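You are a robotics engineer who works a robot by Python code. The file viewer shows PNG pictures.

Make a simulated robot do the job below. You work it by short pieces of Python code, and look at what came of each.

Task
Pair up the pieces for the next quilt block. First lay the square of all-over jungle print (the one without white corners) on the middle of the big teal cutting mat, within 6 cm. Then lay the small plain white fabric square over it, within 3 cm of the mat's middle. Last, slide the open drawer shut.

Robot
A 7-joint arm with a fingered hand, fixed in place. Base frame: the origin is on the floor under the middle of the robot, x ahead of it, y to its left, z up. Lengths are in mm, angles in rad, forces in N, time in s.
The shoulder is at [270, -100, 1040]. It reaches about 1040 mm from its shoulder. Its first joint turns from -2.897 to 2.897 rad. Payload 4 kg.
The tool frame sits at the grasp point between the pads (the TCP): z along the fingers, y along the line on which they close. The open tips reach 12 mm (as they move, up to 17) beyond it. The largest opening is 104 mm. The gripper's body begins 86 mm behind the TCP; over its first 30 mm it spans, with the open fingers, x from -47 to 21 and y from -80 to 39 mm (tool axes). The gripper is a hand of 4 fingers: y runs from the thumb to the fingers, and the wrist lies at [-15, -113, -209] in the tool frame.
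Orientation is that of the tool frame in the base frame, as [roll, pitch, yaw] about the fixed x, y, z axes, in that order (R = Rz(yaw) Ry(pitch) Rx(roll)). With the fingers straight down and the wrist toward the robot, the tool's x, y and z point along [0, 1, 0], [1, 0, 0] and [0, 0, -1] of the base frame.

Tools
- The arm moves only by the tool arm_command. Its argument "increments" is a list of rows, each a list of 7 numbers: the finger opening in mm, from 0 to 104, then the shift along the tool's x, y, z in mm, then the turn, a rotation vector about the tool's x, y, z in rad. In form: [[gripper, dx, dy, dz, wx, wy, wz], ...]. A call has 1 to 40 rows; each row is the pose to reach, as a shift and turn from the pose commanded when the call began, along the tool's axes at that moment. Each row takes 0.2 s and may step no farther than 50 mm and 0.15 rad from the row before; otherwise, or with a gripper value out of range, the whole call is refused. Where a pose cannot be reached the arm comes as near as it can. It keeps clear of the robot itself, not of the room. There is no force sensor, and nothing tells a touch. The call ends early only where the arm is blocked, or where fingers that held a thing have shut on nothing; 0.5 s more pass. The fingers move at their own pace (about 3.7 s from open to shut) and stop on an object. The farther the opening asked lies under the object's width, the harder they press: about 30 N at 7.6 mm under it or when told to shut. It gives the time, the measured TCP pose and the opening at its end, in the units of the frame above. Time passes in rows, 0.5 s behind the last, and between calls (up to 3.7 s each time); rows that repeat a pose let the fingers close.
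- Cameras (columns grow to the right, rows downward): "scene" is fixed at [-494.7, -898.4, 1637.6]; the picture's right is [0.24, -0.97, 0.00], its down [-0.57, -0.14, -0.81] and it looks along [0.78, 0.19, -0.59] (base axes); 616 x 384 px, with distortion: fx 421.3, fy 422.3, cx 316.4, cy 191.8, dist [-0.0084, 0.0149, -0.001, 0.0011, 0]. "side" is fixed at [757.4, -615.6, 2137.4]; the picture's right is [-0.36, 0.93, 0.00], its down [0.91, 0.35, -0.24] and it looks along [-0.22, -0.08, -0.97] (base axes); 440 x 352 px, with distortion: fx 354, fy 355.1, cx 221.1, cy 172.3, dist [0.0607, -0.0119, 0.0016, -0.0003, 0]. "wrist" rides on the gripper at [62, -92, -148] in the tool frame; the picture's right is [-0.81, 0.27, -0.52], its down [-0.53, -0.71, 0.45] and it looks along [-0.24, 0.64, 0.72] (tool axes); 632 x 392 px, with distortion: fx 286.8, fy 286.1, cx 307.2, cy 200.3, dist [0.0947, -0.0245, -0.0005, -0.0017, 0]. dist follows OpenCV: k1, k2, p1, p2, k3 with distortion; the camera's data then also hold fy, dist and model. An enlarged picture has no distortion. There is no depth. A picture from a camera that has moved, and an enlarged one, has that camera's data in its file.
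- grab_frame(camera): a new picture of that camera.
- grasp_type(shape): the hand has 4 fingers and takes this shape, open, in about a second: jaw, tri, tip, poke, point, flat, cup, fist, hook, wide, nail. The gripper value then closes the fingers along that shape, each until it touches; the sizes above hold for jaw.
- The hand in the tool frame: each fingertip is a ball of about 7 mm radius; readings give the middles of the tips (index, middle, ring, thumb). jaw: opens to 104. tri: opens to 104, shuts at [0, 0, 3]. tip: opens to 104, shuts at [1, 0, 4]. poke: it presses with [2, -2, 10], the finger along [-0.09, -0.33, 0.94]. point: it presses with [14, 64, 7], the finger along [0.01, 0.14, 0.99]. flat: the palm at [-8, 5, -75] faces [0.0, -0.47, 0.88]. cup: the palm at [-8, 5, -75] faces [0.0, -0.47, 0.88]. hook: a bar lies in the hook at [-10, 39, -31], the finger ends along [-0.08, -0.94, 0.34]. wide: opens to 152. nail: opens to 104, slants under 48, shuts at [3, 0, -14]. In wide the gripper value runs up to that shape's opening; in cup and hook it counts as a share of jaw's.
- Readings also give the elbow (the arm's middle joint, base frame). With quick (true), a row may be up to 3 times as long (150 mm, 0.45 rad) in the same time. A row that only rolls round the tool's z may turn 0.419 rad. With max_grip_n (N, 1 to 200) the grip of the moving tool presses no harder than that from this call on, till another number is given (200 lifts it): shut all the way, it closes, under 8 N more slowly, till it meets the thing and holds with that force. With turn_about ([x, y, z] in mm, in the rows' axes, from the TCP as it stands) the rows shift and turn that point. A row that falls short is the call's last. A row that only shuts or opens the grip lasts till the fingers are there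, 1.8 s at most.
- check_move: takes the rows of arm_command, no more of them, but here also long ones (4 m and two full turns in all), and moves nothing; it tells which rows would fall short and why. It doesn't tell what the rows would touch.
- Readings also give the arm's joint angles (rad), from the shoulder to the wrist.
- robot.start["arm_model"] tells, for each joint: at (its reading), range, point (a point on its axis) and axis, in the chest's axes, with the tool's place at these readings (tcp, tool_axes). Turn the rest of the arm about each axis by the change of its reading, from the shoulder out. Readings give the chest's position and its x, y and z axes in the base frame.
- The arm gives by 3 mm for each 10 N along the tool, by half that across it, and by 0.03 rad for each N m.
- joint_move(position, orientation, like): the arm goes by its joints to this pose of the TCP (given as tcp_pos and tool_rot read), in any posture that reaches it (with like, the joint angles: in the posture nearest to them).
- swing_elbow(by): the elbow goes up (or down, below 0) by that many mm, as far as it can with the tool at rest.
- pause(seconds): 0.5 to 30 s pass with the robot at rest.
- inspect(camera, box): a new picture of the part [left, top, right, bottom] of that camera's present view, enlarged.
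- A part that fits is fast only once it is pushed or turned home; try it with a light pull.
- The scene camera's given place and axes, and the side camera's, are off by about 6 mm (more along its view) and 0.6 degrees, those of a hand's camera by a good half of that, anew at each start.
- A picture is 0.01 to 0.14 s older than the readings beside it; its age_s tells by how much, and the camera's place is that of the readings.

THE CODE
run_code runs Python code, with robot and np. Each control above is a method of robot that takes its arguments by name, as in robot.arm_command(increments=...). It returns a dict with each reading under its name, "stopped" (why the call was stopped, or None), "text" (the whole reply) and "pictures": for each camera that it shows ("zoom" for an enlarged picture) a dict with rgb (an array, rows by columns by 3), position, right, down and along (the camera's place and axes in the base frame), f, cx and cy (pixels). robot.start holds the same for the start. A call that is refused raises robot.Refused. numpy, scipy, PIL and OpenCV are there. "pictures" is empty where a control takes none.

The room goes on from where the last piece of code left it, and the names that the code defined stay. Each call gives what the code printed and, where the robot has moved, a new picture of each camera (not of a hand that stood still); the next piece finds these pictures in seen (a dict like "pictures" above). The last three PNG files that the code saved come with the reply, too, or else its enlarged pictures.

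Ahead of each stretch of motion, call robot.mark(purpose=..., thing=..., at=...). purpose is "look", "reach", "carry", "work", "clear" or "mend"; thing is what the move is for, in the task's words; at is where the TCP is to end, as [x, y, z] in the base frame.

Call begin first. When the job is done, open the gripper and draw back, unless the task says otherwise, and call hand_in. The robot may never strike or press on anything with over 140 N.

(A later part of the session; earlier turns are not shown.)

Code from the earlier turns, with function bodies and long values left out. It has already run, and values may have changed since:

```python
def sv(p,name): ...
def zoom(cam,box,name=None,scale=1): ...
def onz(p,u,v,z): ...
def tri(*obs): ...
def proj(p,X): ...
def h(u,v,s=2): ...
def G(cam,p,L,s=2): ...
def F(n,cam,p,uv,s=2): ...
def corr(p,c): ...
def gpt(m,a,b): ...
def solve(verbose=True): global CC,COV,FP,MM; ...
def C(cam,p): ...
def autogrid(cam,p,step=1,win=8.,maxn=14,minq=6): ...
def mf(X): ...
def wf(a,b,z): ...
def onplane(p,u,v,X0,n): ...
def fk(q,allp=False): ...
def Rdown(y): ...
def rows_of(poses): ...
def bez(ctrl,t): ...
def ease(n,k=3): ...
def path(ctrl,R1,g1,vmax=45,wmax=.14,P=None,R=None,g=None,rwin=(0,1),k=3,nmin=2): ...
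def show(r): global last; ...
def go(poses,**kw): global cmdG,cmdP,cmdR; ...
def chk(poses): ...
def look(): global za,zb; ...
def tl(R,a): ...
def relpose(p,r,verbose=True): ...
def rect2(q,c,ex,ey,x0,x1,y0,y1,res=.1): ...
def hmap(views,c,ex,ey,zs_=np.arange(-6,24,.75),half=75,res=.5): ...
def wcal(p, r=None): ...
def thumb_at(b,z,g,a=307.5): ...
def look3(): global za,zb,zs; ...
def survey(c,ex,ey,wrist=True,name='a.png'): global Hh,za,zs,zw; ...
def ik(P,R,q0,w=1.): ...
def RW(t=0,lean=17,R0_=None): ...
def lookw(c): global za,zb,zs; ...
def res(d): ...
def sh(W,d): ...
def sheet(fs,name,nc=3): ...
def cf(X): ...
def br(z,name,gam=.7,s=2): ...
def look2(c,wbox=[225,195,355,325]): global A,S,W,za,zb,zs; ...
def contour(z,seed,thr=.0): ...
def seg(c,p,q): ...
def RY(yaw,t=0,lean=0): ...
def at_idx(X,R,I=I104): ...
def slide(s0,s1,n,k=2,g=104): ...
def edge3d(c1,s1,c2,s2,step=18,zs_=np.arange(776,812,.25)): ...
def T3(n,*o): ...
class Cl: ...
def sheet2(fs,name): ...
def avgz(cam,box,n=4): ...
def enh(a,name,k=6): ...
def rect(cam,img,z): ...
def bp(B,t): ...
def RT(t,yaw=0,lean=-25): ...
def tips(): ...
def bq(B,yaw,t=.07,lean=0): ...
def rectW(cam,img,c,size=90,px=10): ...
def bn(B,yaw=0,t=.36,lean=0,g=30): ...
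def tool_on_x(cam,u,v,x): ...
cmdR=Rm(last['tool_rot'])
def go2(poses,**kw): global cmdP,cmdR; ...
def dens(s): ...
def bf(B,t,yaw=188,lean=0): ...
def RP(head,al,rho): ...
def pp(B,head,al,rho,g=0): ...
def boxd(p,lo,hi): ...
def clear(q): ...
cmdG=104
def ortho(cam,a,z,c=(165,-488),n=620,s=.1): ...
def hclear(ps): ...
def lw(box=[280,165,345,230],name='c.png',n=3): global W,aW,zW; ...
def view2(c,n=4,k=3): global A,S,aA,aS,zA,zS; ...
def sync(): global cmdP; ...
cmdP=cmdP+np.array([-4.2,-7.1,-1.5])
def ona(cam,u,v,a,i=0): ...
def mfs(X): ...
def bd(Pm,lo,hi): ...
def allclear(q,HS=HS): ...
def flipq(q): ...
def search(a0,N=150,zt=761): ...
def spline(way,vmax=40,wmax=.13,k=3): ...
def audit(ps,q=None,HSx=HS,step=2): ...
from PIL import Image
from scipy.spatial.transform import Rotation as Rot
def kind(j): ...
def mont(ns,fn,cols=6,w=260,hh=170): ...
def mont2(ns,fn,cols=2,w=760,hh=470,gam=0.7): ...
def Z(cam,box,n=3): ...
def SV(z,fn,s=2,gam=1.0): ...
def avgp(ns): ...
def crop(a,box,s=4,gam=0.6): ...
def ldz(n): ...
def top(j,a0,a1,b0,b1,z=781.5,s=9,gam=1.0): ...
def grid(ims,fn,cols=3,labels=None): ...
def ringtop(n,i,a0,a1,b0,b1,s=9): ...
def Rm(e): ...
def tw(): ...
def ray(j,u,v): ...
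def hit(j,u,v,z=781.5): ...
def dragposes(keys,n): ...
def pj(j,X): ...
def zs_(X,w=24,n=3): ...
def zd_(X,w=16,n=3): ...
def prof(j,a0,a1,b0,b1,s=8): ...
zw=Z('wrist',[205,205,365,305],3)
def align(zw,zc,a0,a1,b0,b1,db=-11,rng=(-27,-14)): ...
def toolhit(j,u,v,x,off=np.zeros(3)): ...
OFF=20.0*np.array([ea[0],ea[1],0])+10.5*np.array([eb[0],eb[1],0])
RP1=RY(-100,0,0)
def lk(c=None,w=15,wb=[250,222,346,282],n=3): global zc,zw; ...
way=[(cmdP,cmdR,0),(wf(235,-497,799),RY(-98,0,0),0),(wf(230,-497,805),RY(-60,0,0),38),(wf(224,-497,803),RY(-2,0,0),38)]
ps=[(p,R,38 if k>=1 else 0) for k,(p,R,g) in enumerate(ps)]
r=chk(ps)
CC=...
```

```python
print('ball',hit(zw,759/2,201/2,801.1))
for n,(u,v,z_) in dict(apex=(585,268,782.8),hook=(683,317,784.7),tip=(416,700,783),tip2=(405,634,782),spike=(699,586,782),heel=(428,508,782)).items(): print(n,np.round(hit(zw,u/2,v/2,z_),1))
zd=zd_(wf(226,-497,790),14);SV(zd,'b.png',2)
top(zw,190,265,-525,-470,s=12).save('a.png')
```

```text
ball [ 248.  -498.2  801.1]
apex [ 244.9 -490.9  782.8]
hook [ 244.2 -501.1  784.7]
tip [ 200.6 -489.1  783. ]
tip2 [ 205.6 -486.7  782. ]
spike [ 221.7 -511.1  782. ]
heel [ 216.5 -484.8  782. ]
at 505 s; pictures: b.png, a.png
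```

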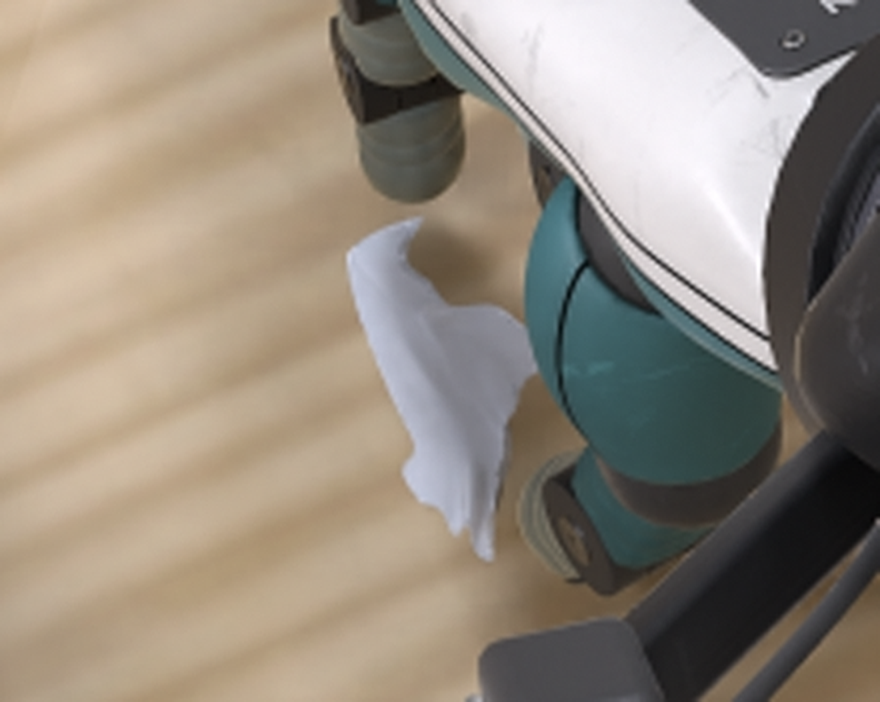

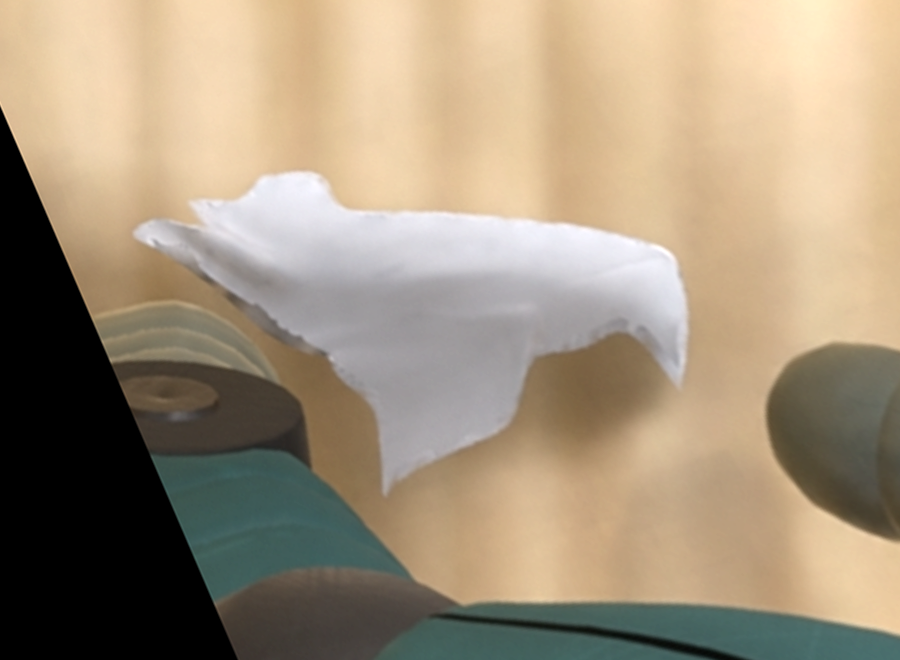

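```python
RP2=RY(-6,0,0)
robot.mark(purpose='reach',thing='small plain white fabric square',at=[float(x) for x in wf(222.8,-490.8,790.5)])
go([(wf(223.2,-493,800),RY(-4.5,0,0),33),(wf(222.8,-490.8,796),RP2,33),(wf(222.8,-490.8,792.5),RP2,33),(wf(222.8,-490.8,790),RP2,33)],max_grip_n=12); print(np.round(tw(),1))
def lk2(c,wb=[235,205,363,305],w=11,n=2):
    global zw,zd
    zw=Z('wrist',wb,n);SV(zw,'b.png',2,0.8)
    zd=zd_(c,w,n);SV(zd,'c.png',2,0.8)
CC=wf(224,-491,785); lk2(CC)
```

```text
time_s: 506.1
tcp_pos: [137.4, -600.5, 794.3]
tool_rot: [3.134, -0.004, -0.906]
finger_gap: 31.8
shape: tip
fingertips: [[-0.1, 23.3, 3.4], [-9.2, -2.2, -47.0], [-25.3, -7.4, -55.8], [0.2, -24.9, 3.0]]
joint angles: [-0.581, -1.058, -2.049, 2.246, 1.11, -1.26, -0.855]
elbow: [-25.4, -339.5, 1234.0]
joints allow a turn about the tool's z of: [5.061, -4.712]
chest position: [271.5, -2.4, 1039.1]
chest axes: [[1.0, 0.0, -0.0009], [0.0, 1.0, 0.0017], [0.0009, -0.0017, 1.0]]
stopped None cmd [ 137.7 -601.4  790. ] err [-0.3  0.9  4.3] rot err [-0.008  0.004  0.013]
tips world [[119.0, -614.8, 791.1], [133.6, -591.5, 841.2], [127.8, -575.6, 849.9], [157.1, -585.3, 791.1]]
[[ 245.6 -494.5  791.1]
 [ 218.8 -500.7  841.2]
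 [ 211.6 -516.1  849.9]
 [ 197.7 -488.6  791.1]]
at 506 s; pictures: scene, wrist, side, b.png, c.png
```

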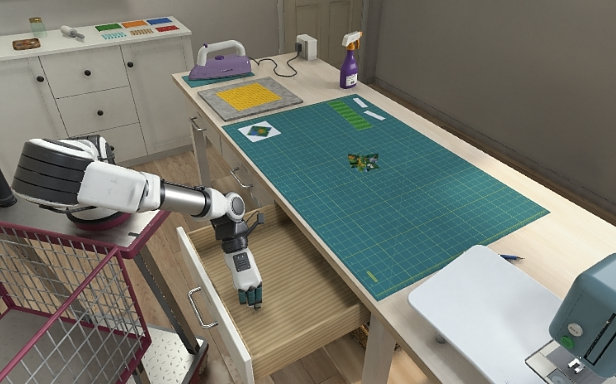

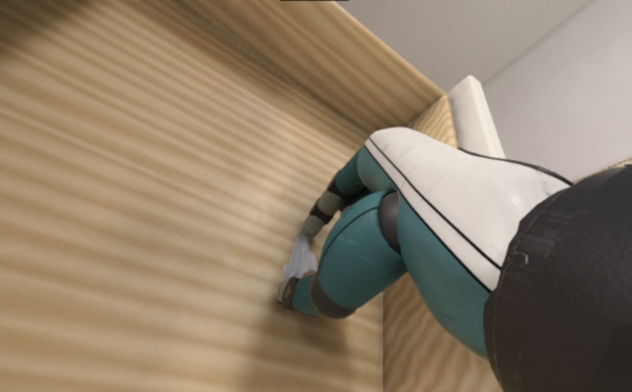

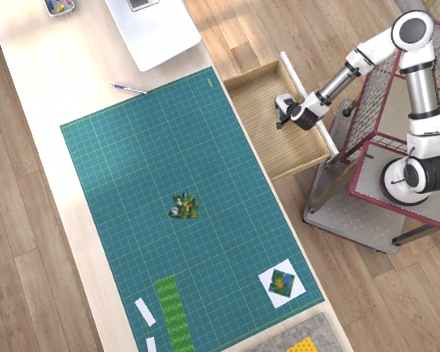

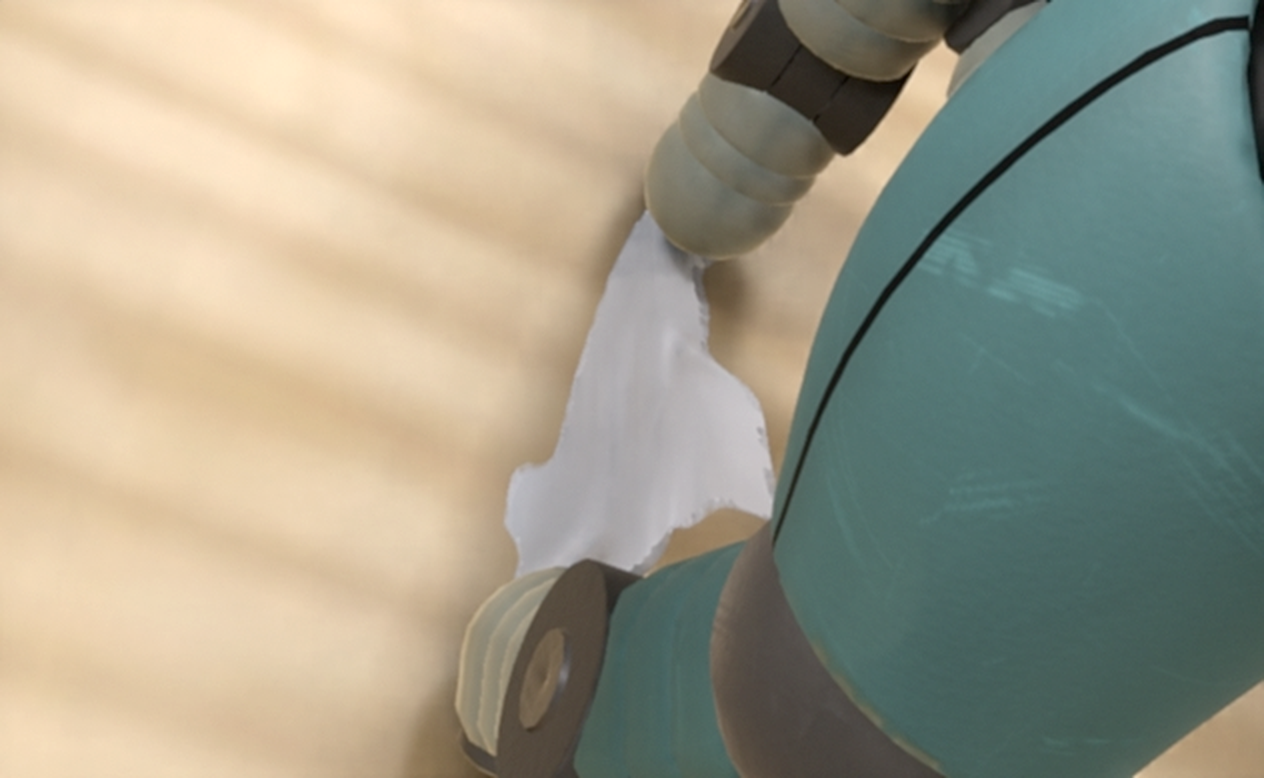

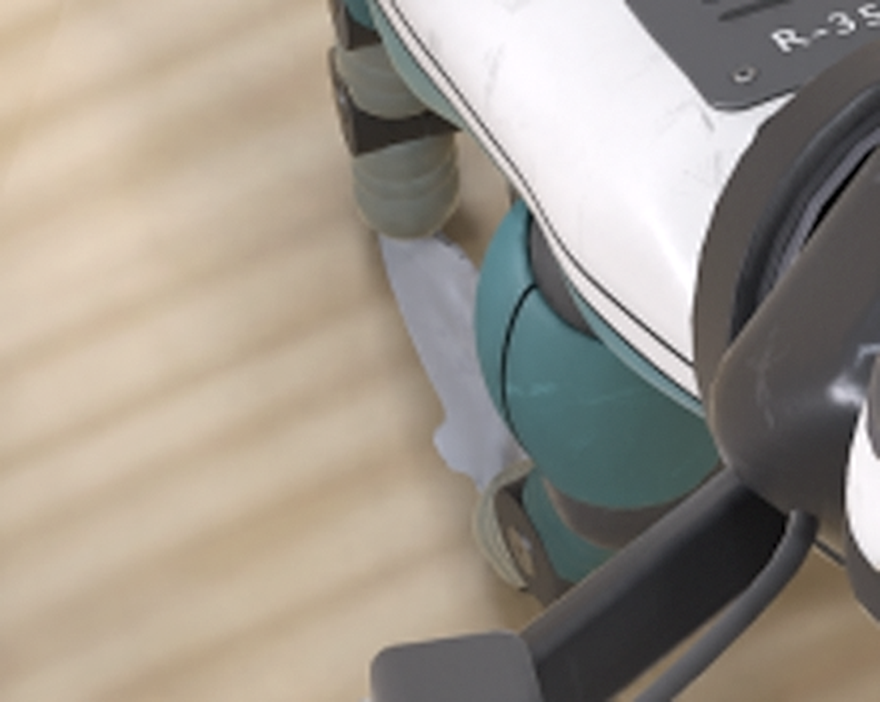

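```python
t0=top(zw,190,265,-525,-470,s=9); zc0=zs_(wf(245,-493,788)-OFF,12,3)
go([(cmdP,RP2,24)],max_grip_n=12); print(np.round(tw(),1))
lk2(CC); zc=zs_(wf(245,-493,788)-OFF,12,3)
grid([t0,top(zw,190,265,-525,-470,s=9),Image.fromarray(zc0['rgb']),Image.fromarray(zc['rgb'])],'a.png',cols=2)
```

```text
time_s: 507.5
tcp_pos: [135.5, -603.0, 794.2]
tool_rot: [3.13, -0.002, -0.906]
finger_gap: 24.9
shape: tip
fingertips: [[0.0, 22.1, 4.0], [-9.2, -2.2, -47.0], [-24.3, -7.3, -56.1], [-0.1, -21.8, 3.2]]
joint angles: [-0.583, -1.058, -2.049, 2.244, 1.108, -1.262, -0.855]
elbow: [-25.4, -339.5, 1234.0]
joints allow a turn about the tool's z of: [5.061, -4.712]
chest position: [271.5, -2.7, 1039.1]
chest axes: [[1.0, 0.0, -0.0009], [0.0, 1.0, 0.0019], [0.0009, -0.0019, 1.0]]
stopped in row 1: the held thing left the tool; the commanded pose is now the measured one
stopped stopped in row 1: the held thing left the tool; the commanded pose is now the measured one cmd [ 137.7 -601.4  790. ] err [-2.2 -1.6  4.2] rot err [-0.012  0.002  0.013]
tips world [[118.1, -616.7, 790.5], [131.9, -594.0, 841.2], [126.7, -578.9, 850.2], [152.6, -589.5, 790.7]]
[[ 247.5 -493.8  790.5]
 [ 221.7 -500.2  841.2]
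 [ 214.8 -514.6  850.2]
 [ 203.9 -488.8  790.7]]
at 508 s; pictures: scene, wrist, side, b.png, c.png, a.png
```

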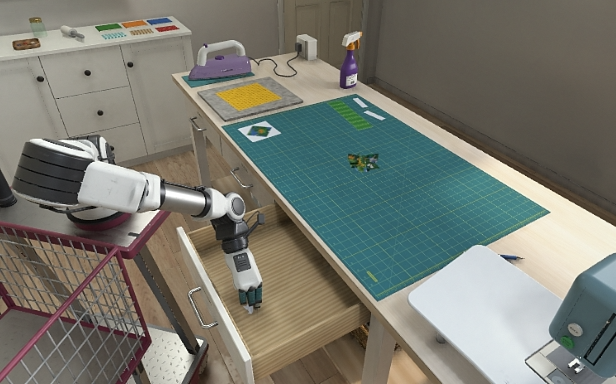

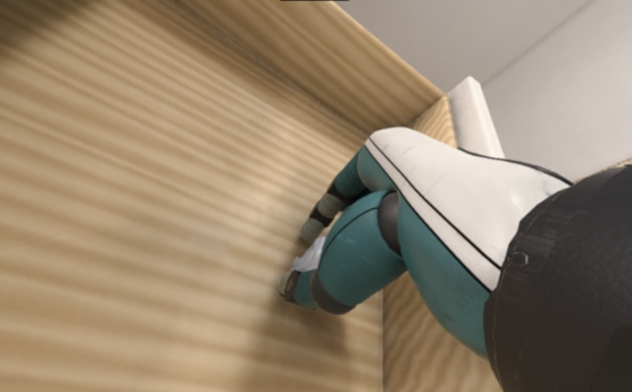

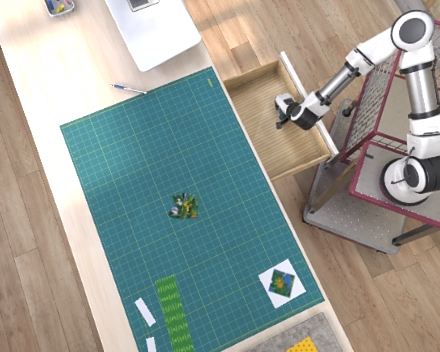

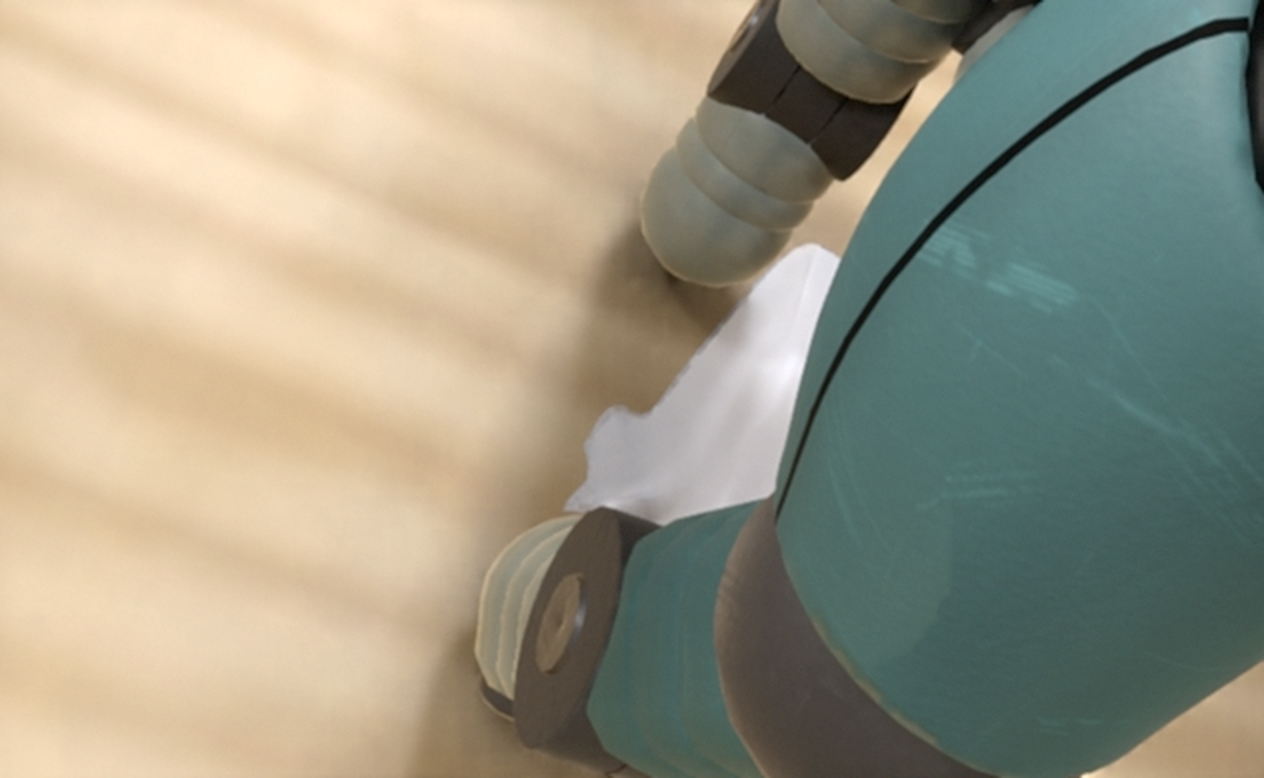

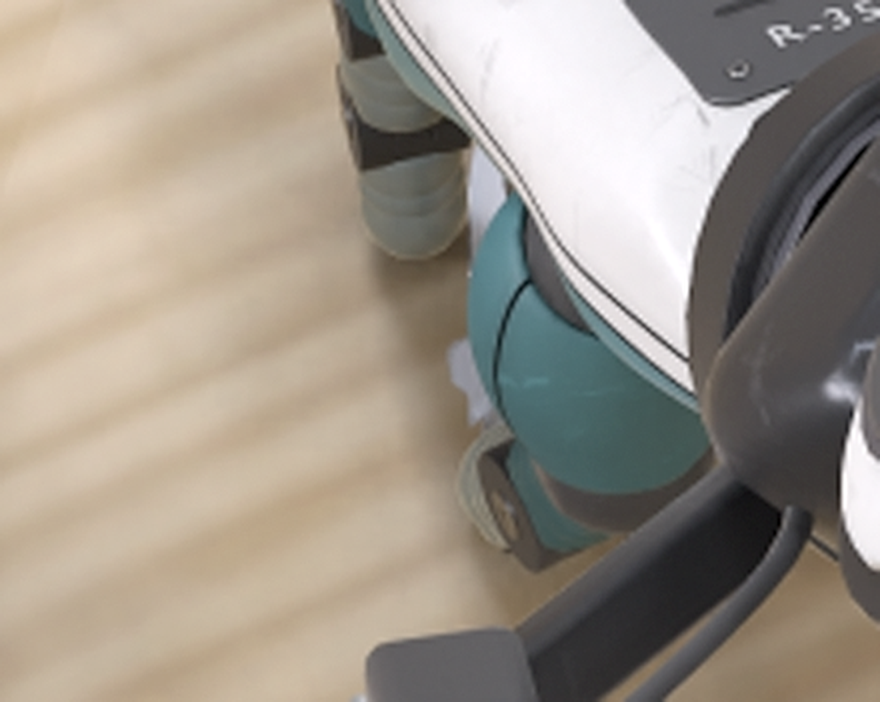

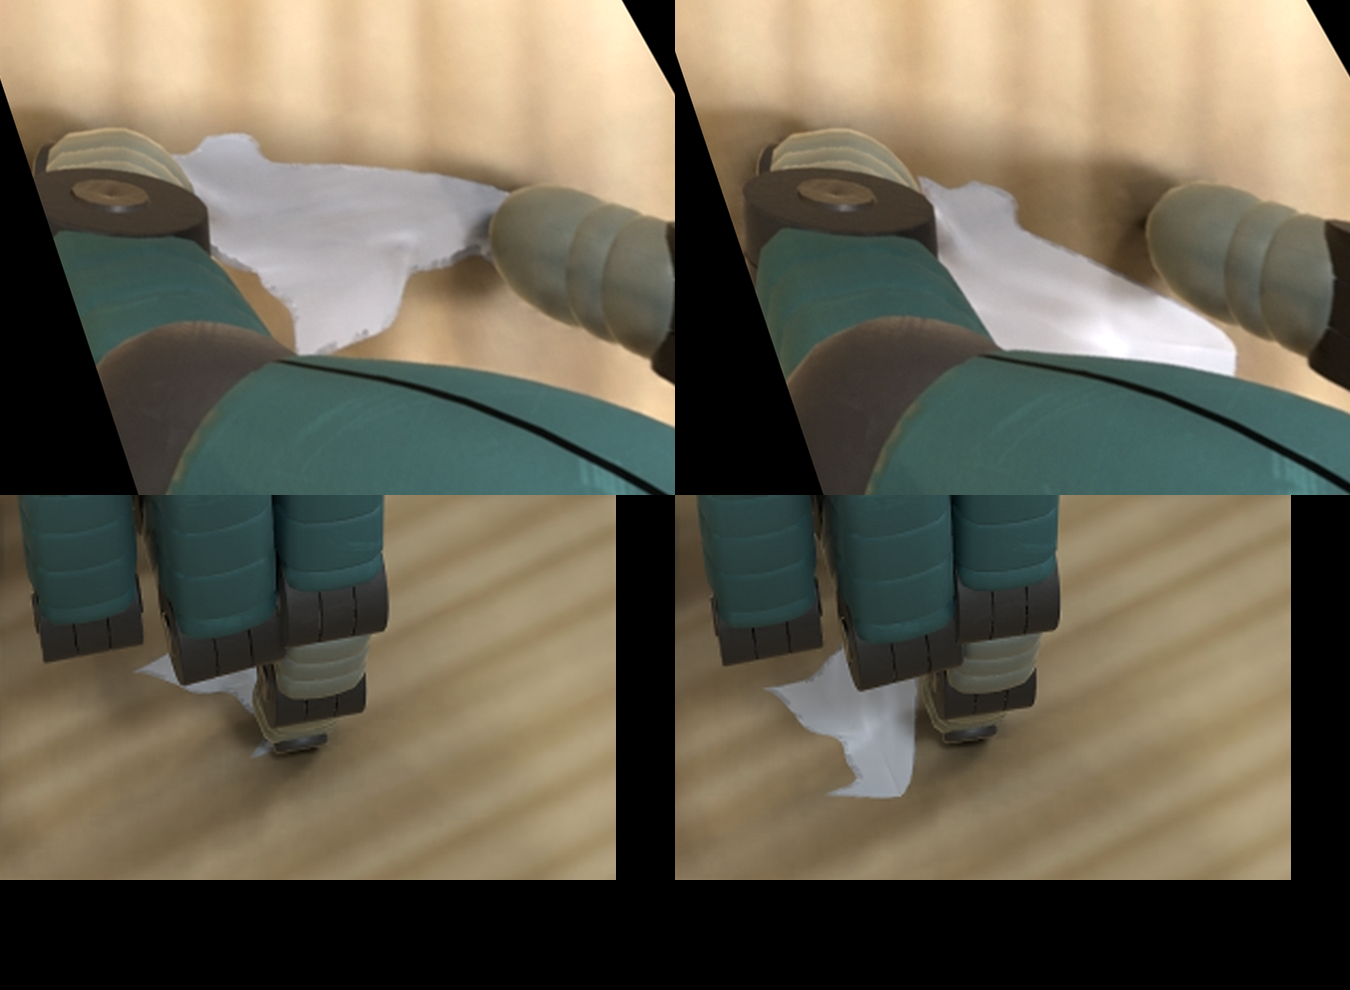

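```python
print(sync())
print(mf(cmdP), mf(np.array(last['tcp_pos'])))
def cm(row):
    r=robot.check_move(increments=[[cmdG]+list(row)]); return np.array(r['fingertips at the last pose, as now bent (base frame)'])
F0=cm([0,0,0,0,0,0]); Fz=cm([0,0,-300,0,0,0]); Fy=cm([0,300,0,0,0,0]); Fx=cm([300,0,0,0,0,0])
Rz=np.stack([(Fx-F0).mean(0)/300,(Fy-F0).mean(0)/300,-(Fz-F0).mean(0)/300],1); print(np.round(Rz,3)); print(np.round(cmdR,3)); print(np.round(Rm(last['tool_rot']),3))
print((F0-np.array(last['fingertips'])@Rm(last['tool_rot']).T).mean(0), last['tcp_pos'])
```

```text
Traceback (most recent call last):
  File "code277", line 1, in <module>
    print(sync())
          ~~~~^^
  File "code219", line 4, in sync
    r=robot.check_move(increments=[[cmdG,0,0,0,0,0,0]]);F=np.array(r[k]);ft=np.array(last['fingertips'])
                                                                   ~^^^
KeyError: 5
at 508 s; pictures: scene, wrist, side
```

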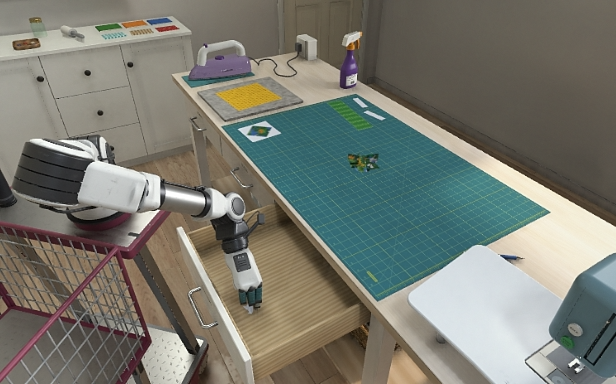

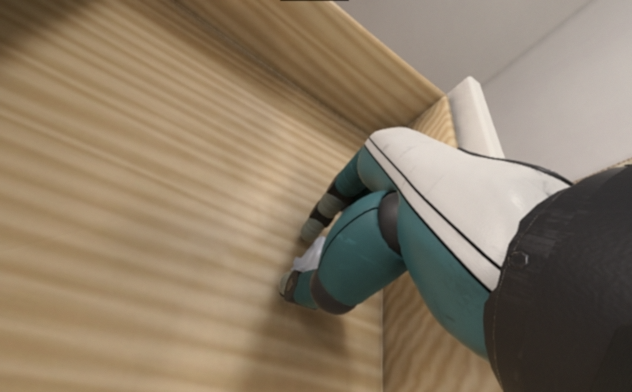

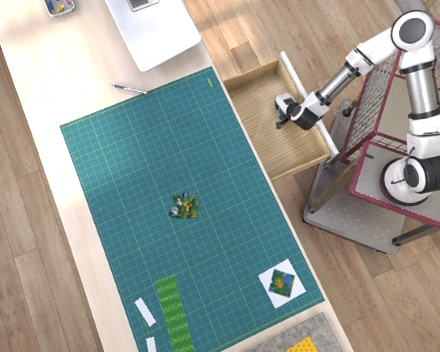

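```python
KEYF='fingertips at the last pose, as now bent (base frame)'
def cm(row):
    r=robot.check_move(increments=[[float(cmdG)]+list(row)]); return np.array(r[KEYF])
def sync2():
    F0=cm([0,0,0,0,0,0]); Fz=cm([0,0,-300,0,0,0]); Fy=cm([0,300,0,0,0,0]); Fx=cm([300,0,0,0,0,0])
    Rz=np.stack([(Fx-F0).mean(0)/300,(Fy-F0).mean(0)/300,-(Fz-F0).mean(0)/300],1)
    U,_,Vt=np.linalg.svd(Rz); Rz=U@Vt
    P=(F0-np.array(last['fingertips'])@Rz.T).mean(0)
    return P,Rz
P_s,R_s=sync2()
print(np.round(mf(P_s),1), np.round(mf(cmdP),1), np.round(mf(np.array(last['tcp_pos'])),1))
print(Rot.from_matrix(cmdR.T@R_s).as_rotvec(), Rot.from_matrix(cmdR.T@Rm(last['tool_rot'])).as_rotvec())
```

```text
[ 223.3 -491.8  794.1] [ 222.8 -490.8  790. ] [ 225.5 -491.3  794.2]
[-0.011  0.004  0.012] [-0.012  0.002  0.013]
at 508 s; pictures: scene, wrist, side
```

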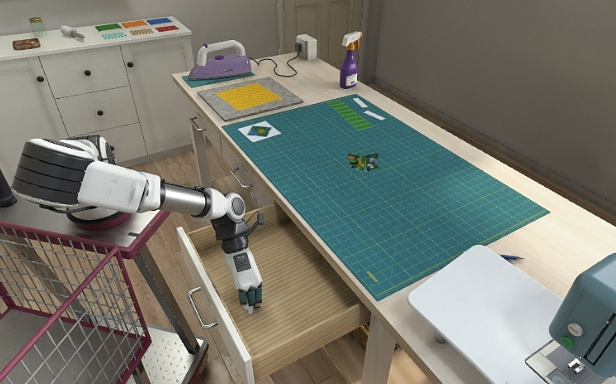

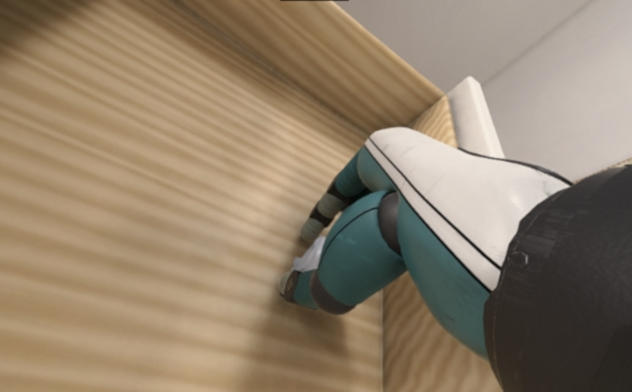

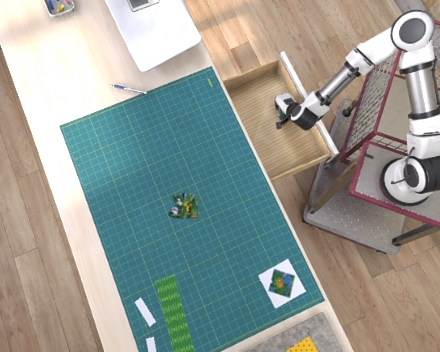

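```python
cmdP,cmdR=P_s.copy(),R_s.copy()
RP3=RY(-116,0,0)
robot.mark(purpose='mend',thing='small plain white fabric square',at=[float(x) for x in wf(229,-503,803)])
way=[(cmdP,cmdR,32),(cmdP+[0,0,9],RY(-8,0,0),32),(wf(226,-497,808),RY(-60,0,0),32),(wf(229,-503,803),RP3,32)]
ps=spline(way,vmax=8,wmax=0.14); ps=[(p,R,32) for (p,R,g) in ps]
r=chk(ps)
if 'every row' in r['text']:
    go(ps,max_grip_n=12); print(np.round(tw(),1))
    CC=wf(230,-503,795)
    lk(CC,w=22,wb=[225,200,385,300])
    top(zw,195,270,-535,-470,s=10).save('a.png')
```

```text
17 every row is in reach
fingertips at the last pose, as now bent (base frame): [[118.0, -578.0, 799.0], [134.0, -597.0, 850.0], [151.0, -596.0, 859.0], [132.0, -617.0, 800.0]]
time_s: 511.4
tcp_pos: [124.2, -596.2, 802.4]
tool_rot: [3.137, -0.005, -2.815]
finger_gap: 32.0
shape: tip
fingertips: [[-0.4, 22.6, 4.6], [-9.2, -2.2, -47.0], [-24.3, -7.3, -56.1], [0.4, -24.3, 2.3]]
joint angles: [-0.763, -1.199, -2.066, 1.637, 2.14, -1.709, 0.278]
elbow: [5.8, -403.2, 1175.9]
joints allow a turn about the tool's z of: [3.142, -6.283]
chest position: [271.3, -2.8, 1038.8]
chest axes: [[1.0, 0.0, -0.0009], [0.0, 1.0, 0.0023], [0.0009, -0.0023, 1.0]]
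stopped None cmd [ 124.8 -597.1  803. ] err [-0.6  0.9 -0.6] rot err [-0.005  0.005  0.002]
tips world [[117.3, -574.7, 797.9], [133.9, -595.5, 849.3], [149.9, -595.5, 858.3], [131.6, -619.3, 800.0]]
[[ 218.4 -524.2  797.9]
 [ 221.3 -497.7  849.3]
 [ 210.  -486.4  858.3]
 [ 239.8 -482.4  800. ]]
at 511 s; pictures: scene, wrist, side, b.png, c.png, a.png
```

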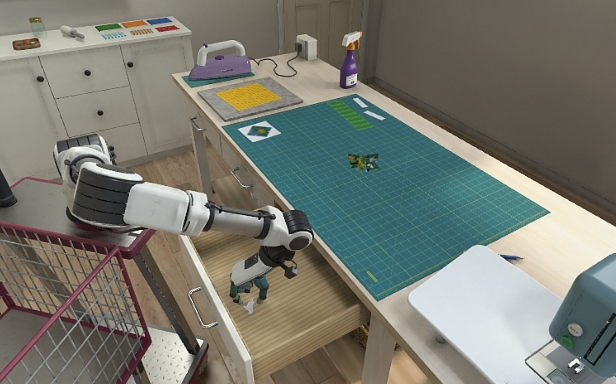

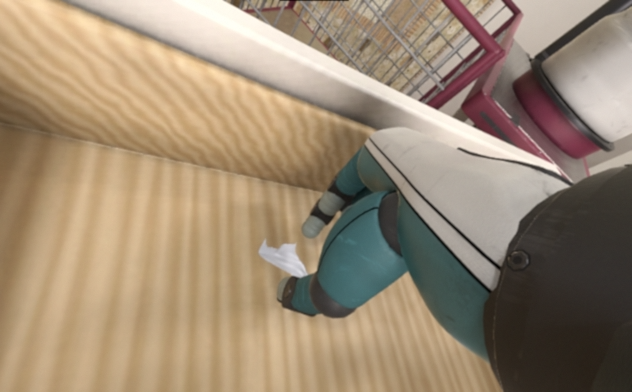

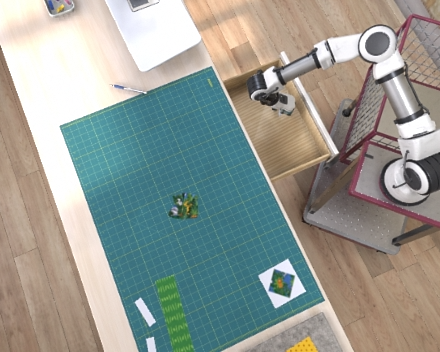

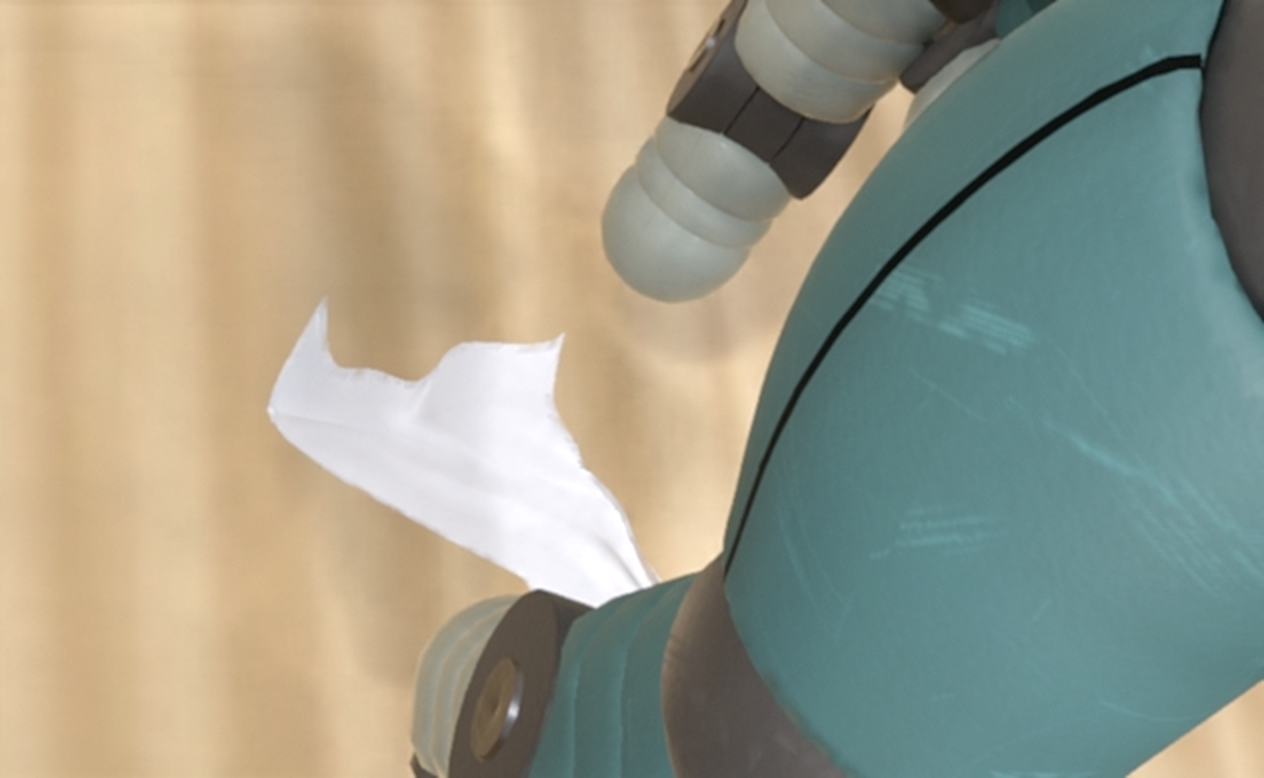

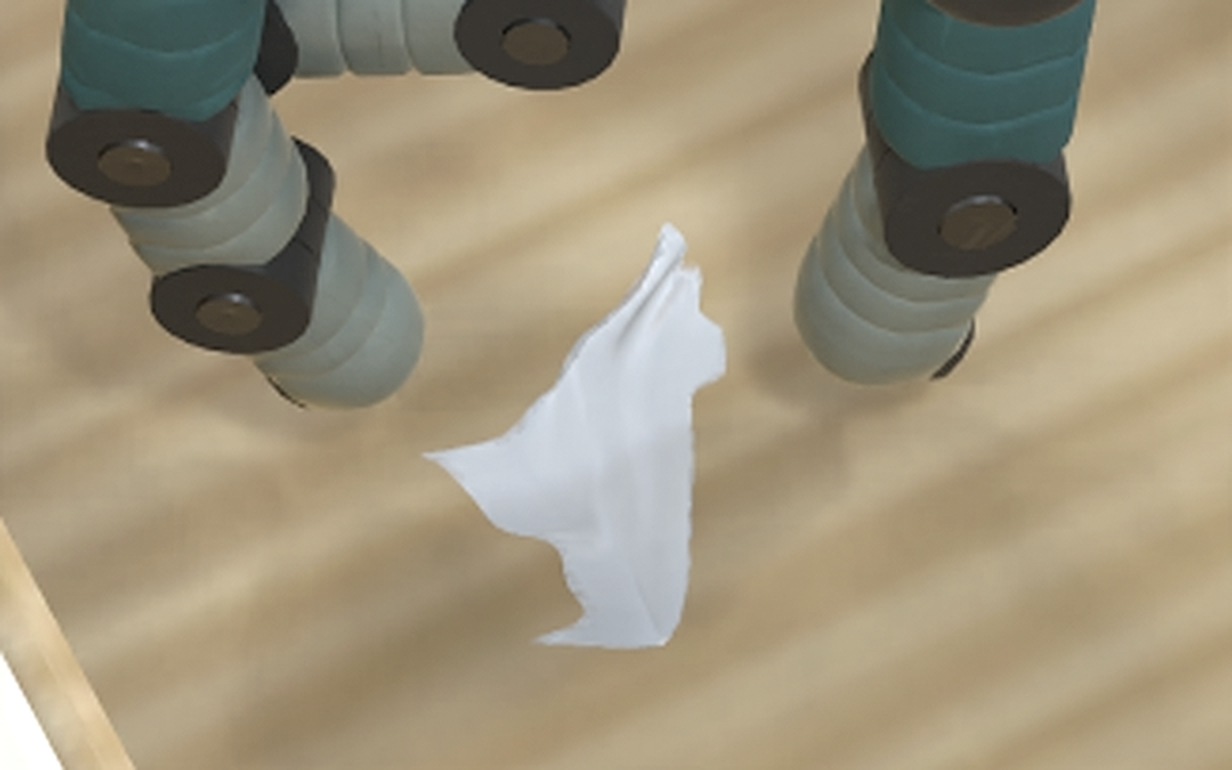

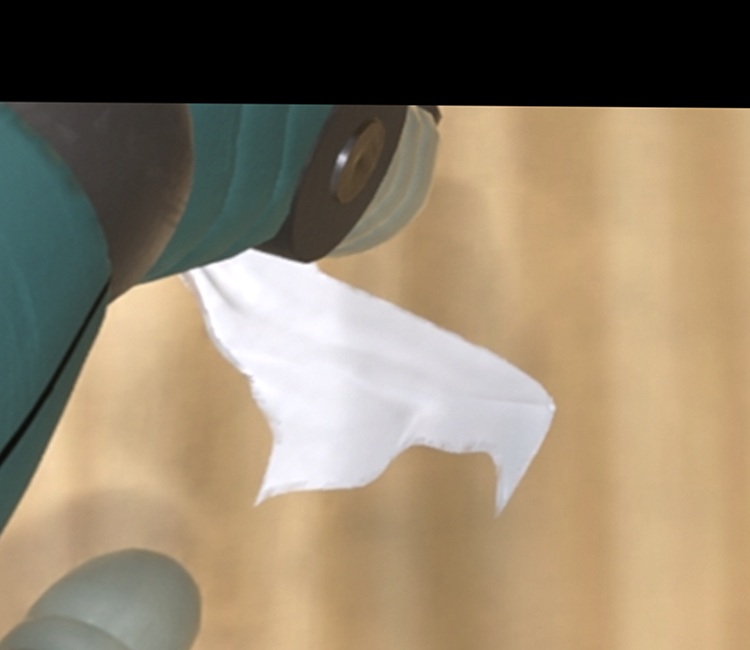

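```python
zcA=zc
robot.mark(purpose='look',thing='small plain white fabric square',at=[float(x) for x in wf(232.5,-498,796.5)])
go([(wf(229.5,-503,799),RP3,32),(wf(230,-503,796.8),RP3,32),(wf(231,-501,796.8),RP3,6),(wf(232,-499,796.8),RP3,6),(wf(233,-497.5,796.8),RP3,6),(wf(233,-497.5,796.8),RP3,6)],max_grip_n=12); print(np.round(tw(),1))
lk(CC,w=22,wb=[225,200,385,300])
```

```text
time_s: 513.1
tcp_pos: [125.4, -604.4, 795.3]
tool_rot: [3.137, -0.005, -2.813]
finger_gap: 8.8
shape: tip
fingertips: [[0.2, 7.1, 3.3], [-8.4, -4.1, -48.4], [-24.3, -7.3, -56.1], [-0.1, -9.0, 2.7]]
joint angles: [-0.777, -1.215, -2.073, 1.613, 2.131, -1.71, 0.272]
elbow: [4.8, -408.2, 1173.0]
joints allow a turn about the tool's z of: [3.142, -6.283]
chest position: [271.3, -2.8, 1038.8]
chest axes: [[1.0, 0.0, -0.0009], [0.0, 1.0, 0.0024], [0.0009, -0.0024, 1.0]]
stopped None cmd [ 125.8 -603.8  796.8] err [-0.4 -0.6 -1.5] rot err [-0.005  0.005 -0.   ]
tips world [[122.9, -597.7, 792.0], [135.0, -605.7, 843.6], [151.1, -603.6, 851.2], [128.4, -612.9, 792.6]]
[[ 230.7 -503.9  792. ]
 [ 227.8 -489.7  843.6]
 [ 214.9 -479.8  851.2]
 [ 237.5 -489.3  792.6]]
at 513 s; pictures: scene, wrist, side, b.png, c.png
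```

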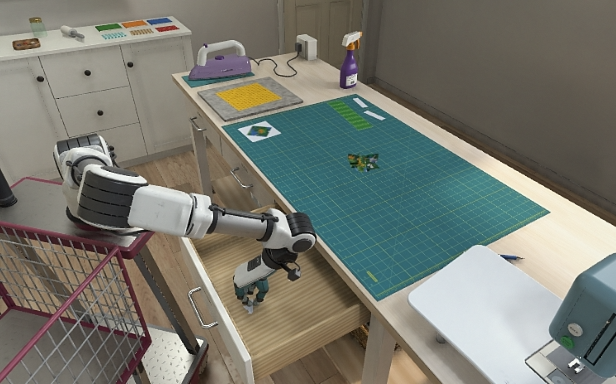

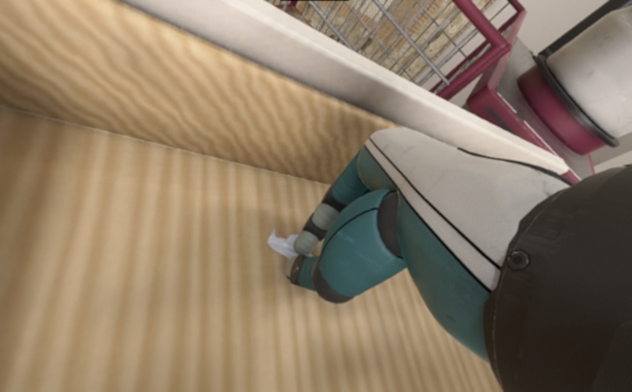

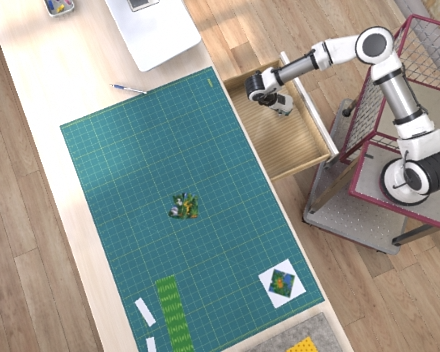

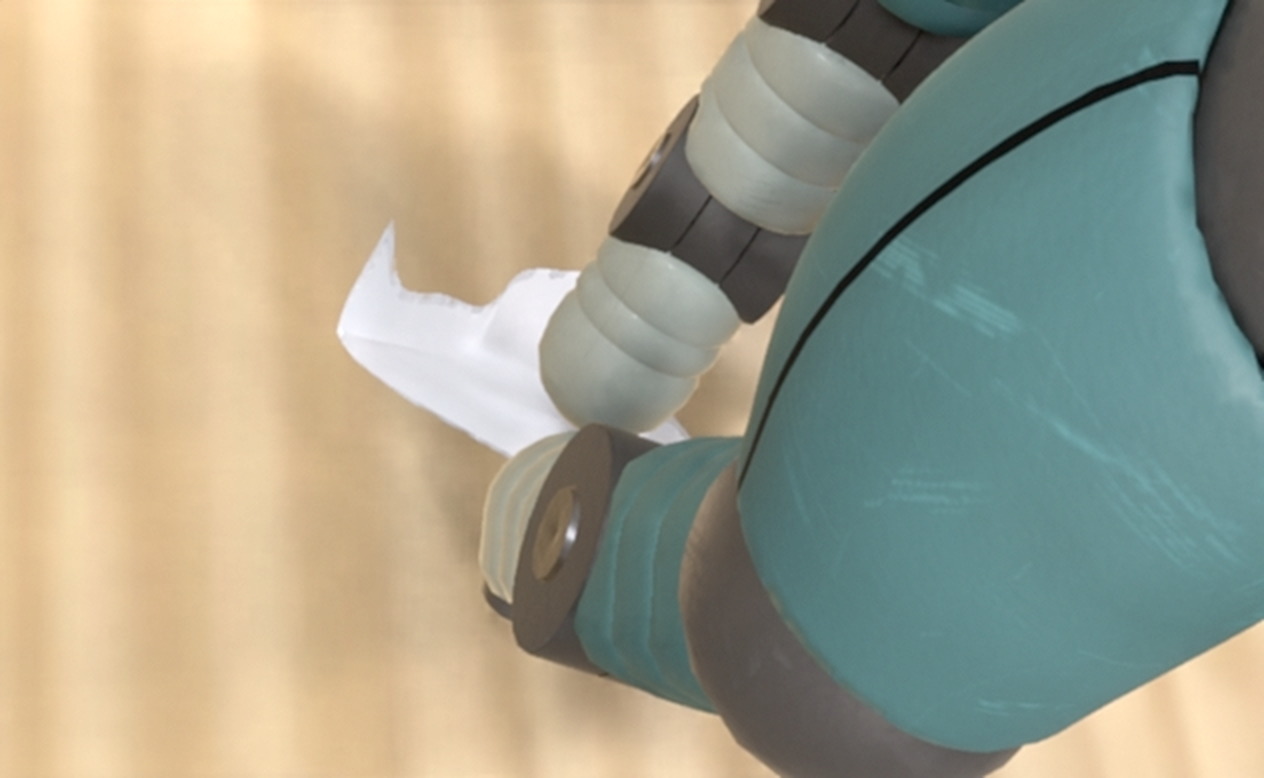

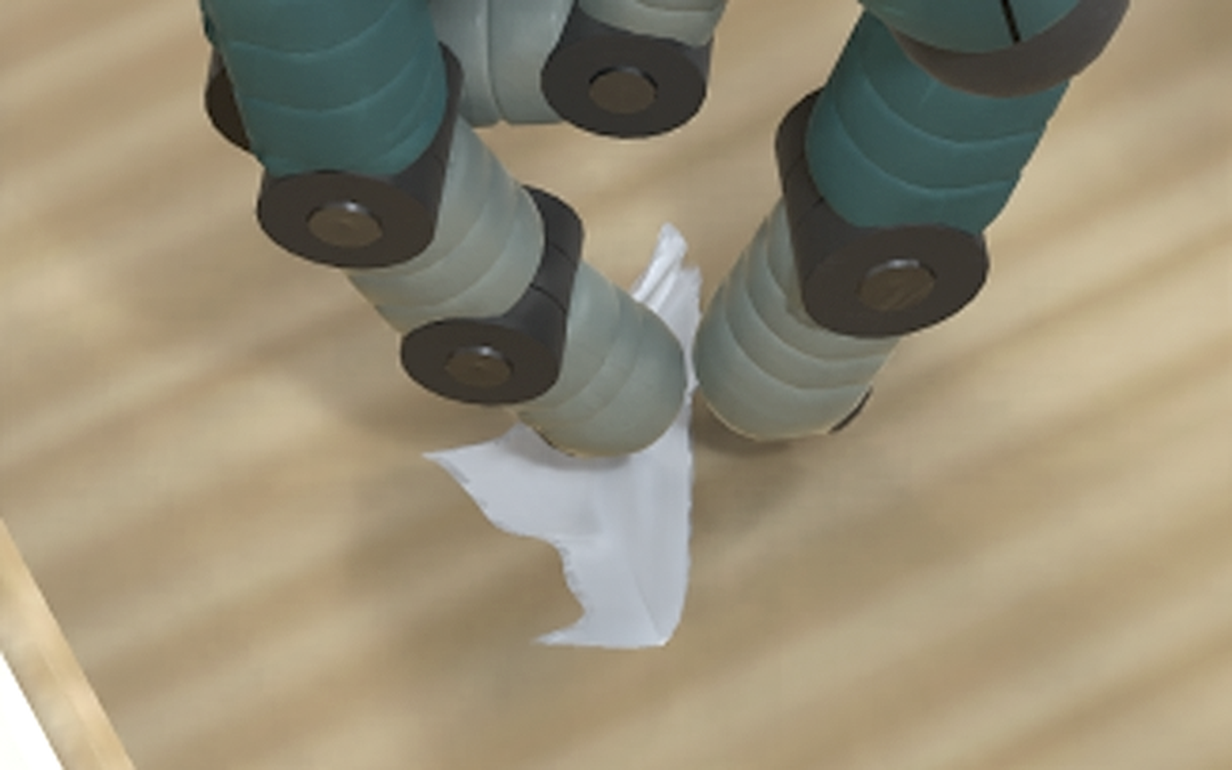

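```python
robot.mark(purpose='reach',thing='small plain white fabric square',at=[float(x) for x in wf(227.8,-508.2,792.5)])
go([(wf(231,-502,798),RP3,17),(wf(228.4,-507,798),RP3,17),(wf(227.8,-508.2,797),RP3,17),(wf(227.8,-508.2,795),RP3,17),(wf(227.8,-508.2,792.8),RP3,17)],max_grip_n=12); print(np.round(tw(),1))
lk(CC,w=22,wb=[240,215,360,290])
```

```text
time_s: 514.3
tcp_pos: [122.1, -593.3, 794.2]
tool_rot: [3.137, -0.005, -2.813]
finger_gap: 15.5
shape: tip
fingertips: [[-0.3, 14.8, 3.8], [-9.2, -4.1, -47.7], [-25.4, -7.2, -54.7], [-0.9, -16.0, 3.3]]
joint angles: [-0.754, -1.21, -2.072, 1.649, 2.128, -1.698, 0.281]
elbow: [-1.6, -402.8, 1175.2]
joints allow a turn about the tool's z of: [3.142, -6.283]
chest position: [271.3, -2.6, 1038.8]
chest axes: [[1.0, 0.0, -0.0009], [0.0, 1.0, 0.0021], [0.0009, -0.0021, 1.0]]
stopped None cmd [ 121.9 -592.6  792.8] err [ 0.2 -0.7  1.4] rot err [-0.005  0.005 -0.   ]
tips world [[117.6, -579.2, 790.5], [132.4, -594.3, 841.8], [148.8, -592.1, 848.7], [128.1, -608.1, 790.8]]
[[ 221.4 -520.8  790.5]
 [ 221.6 -499.6  841.8]
 [ 208.4 -489.6  848.7]
 [ 234.4 -492.8  790.8]]
at 514 s; pictures: scene, wrist, side, b.png, c.png
```

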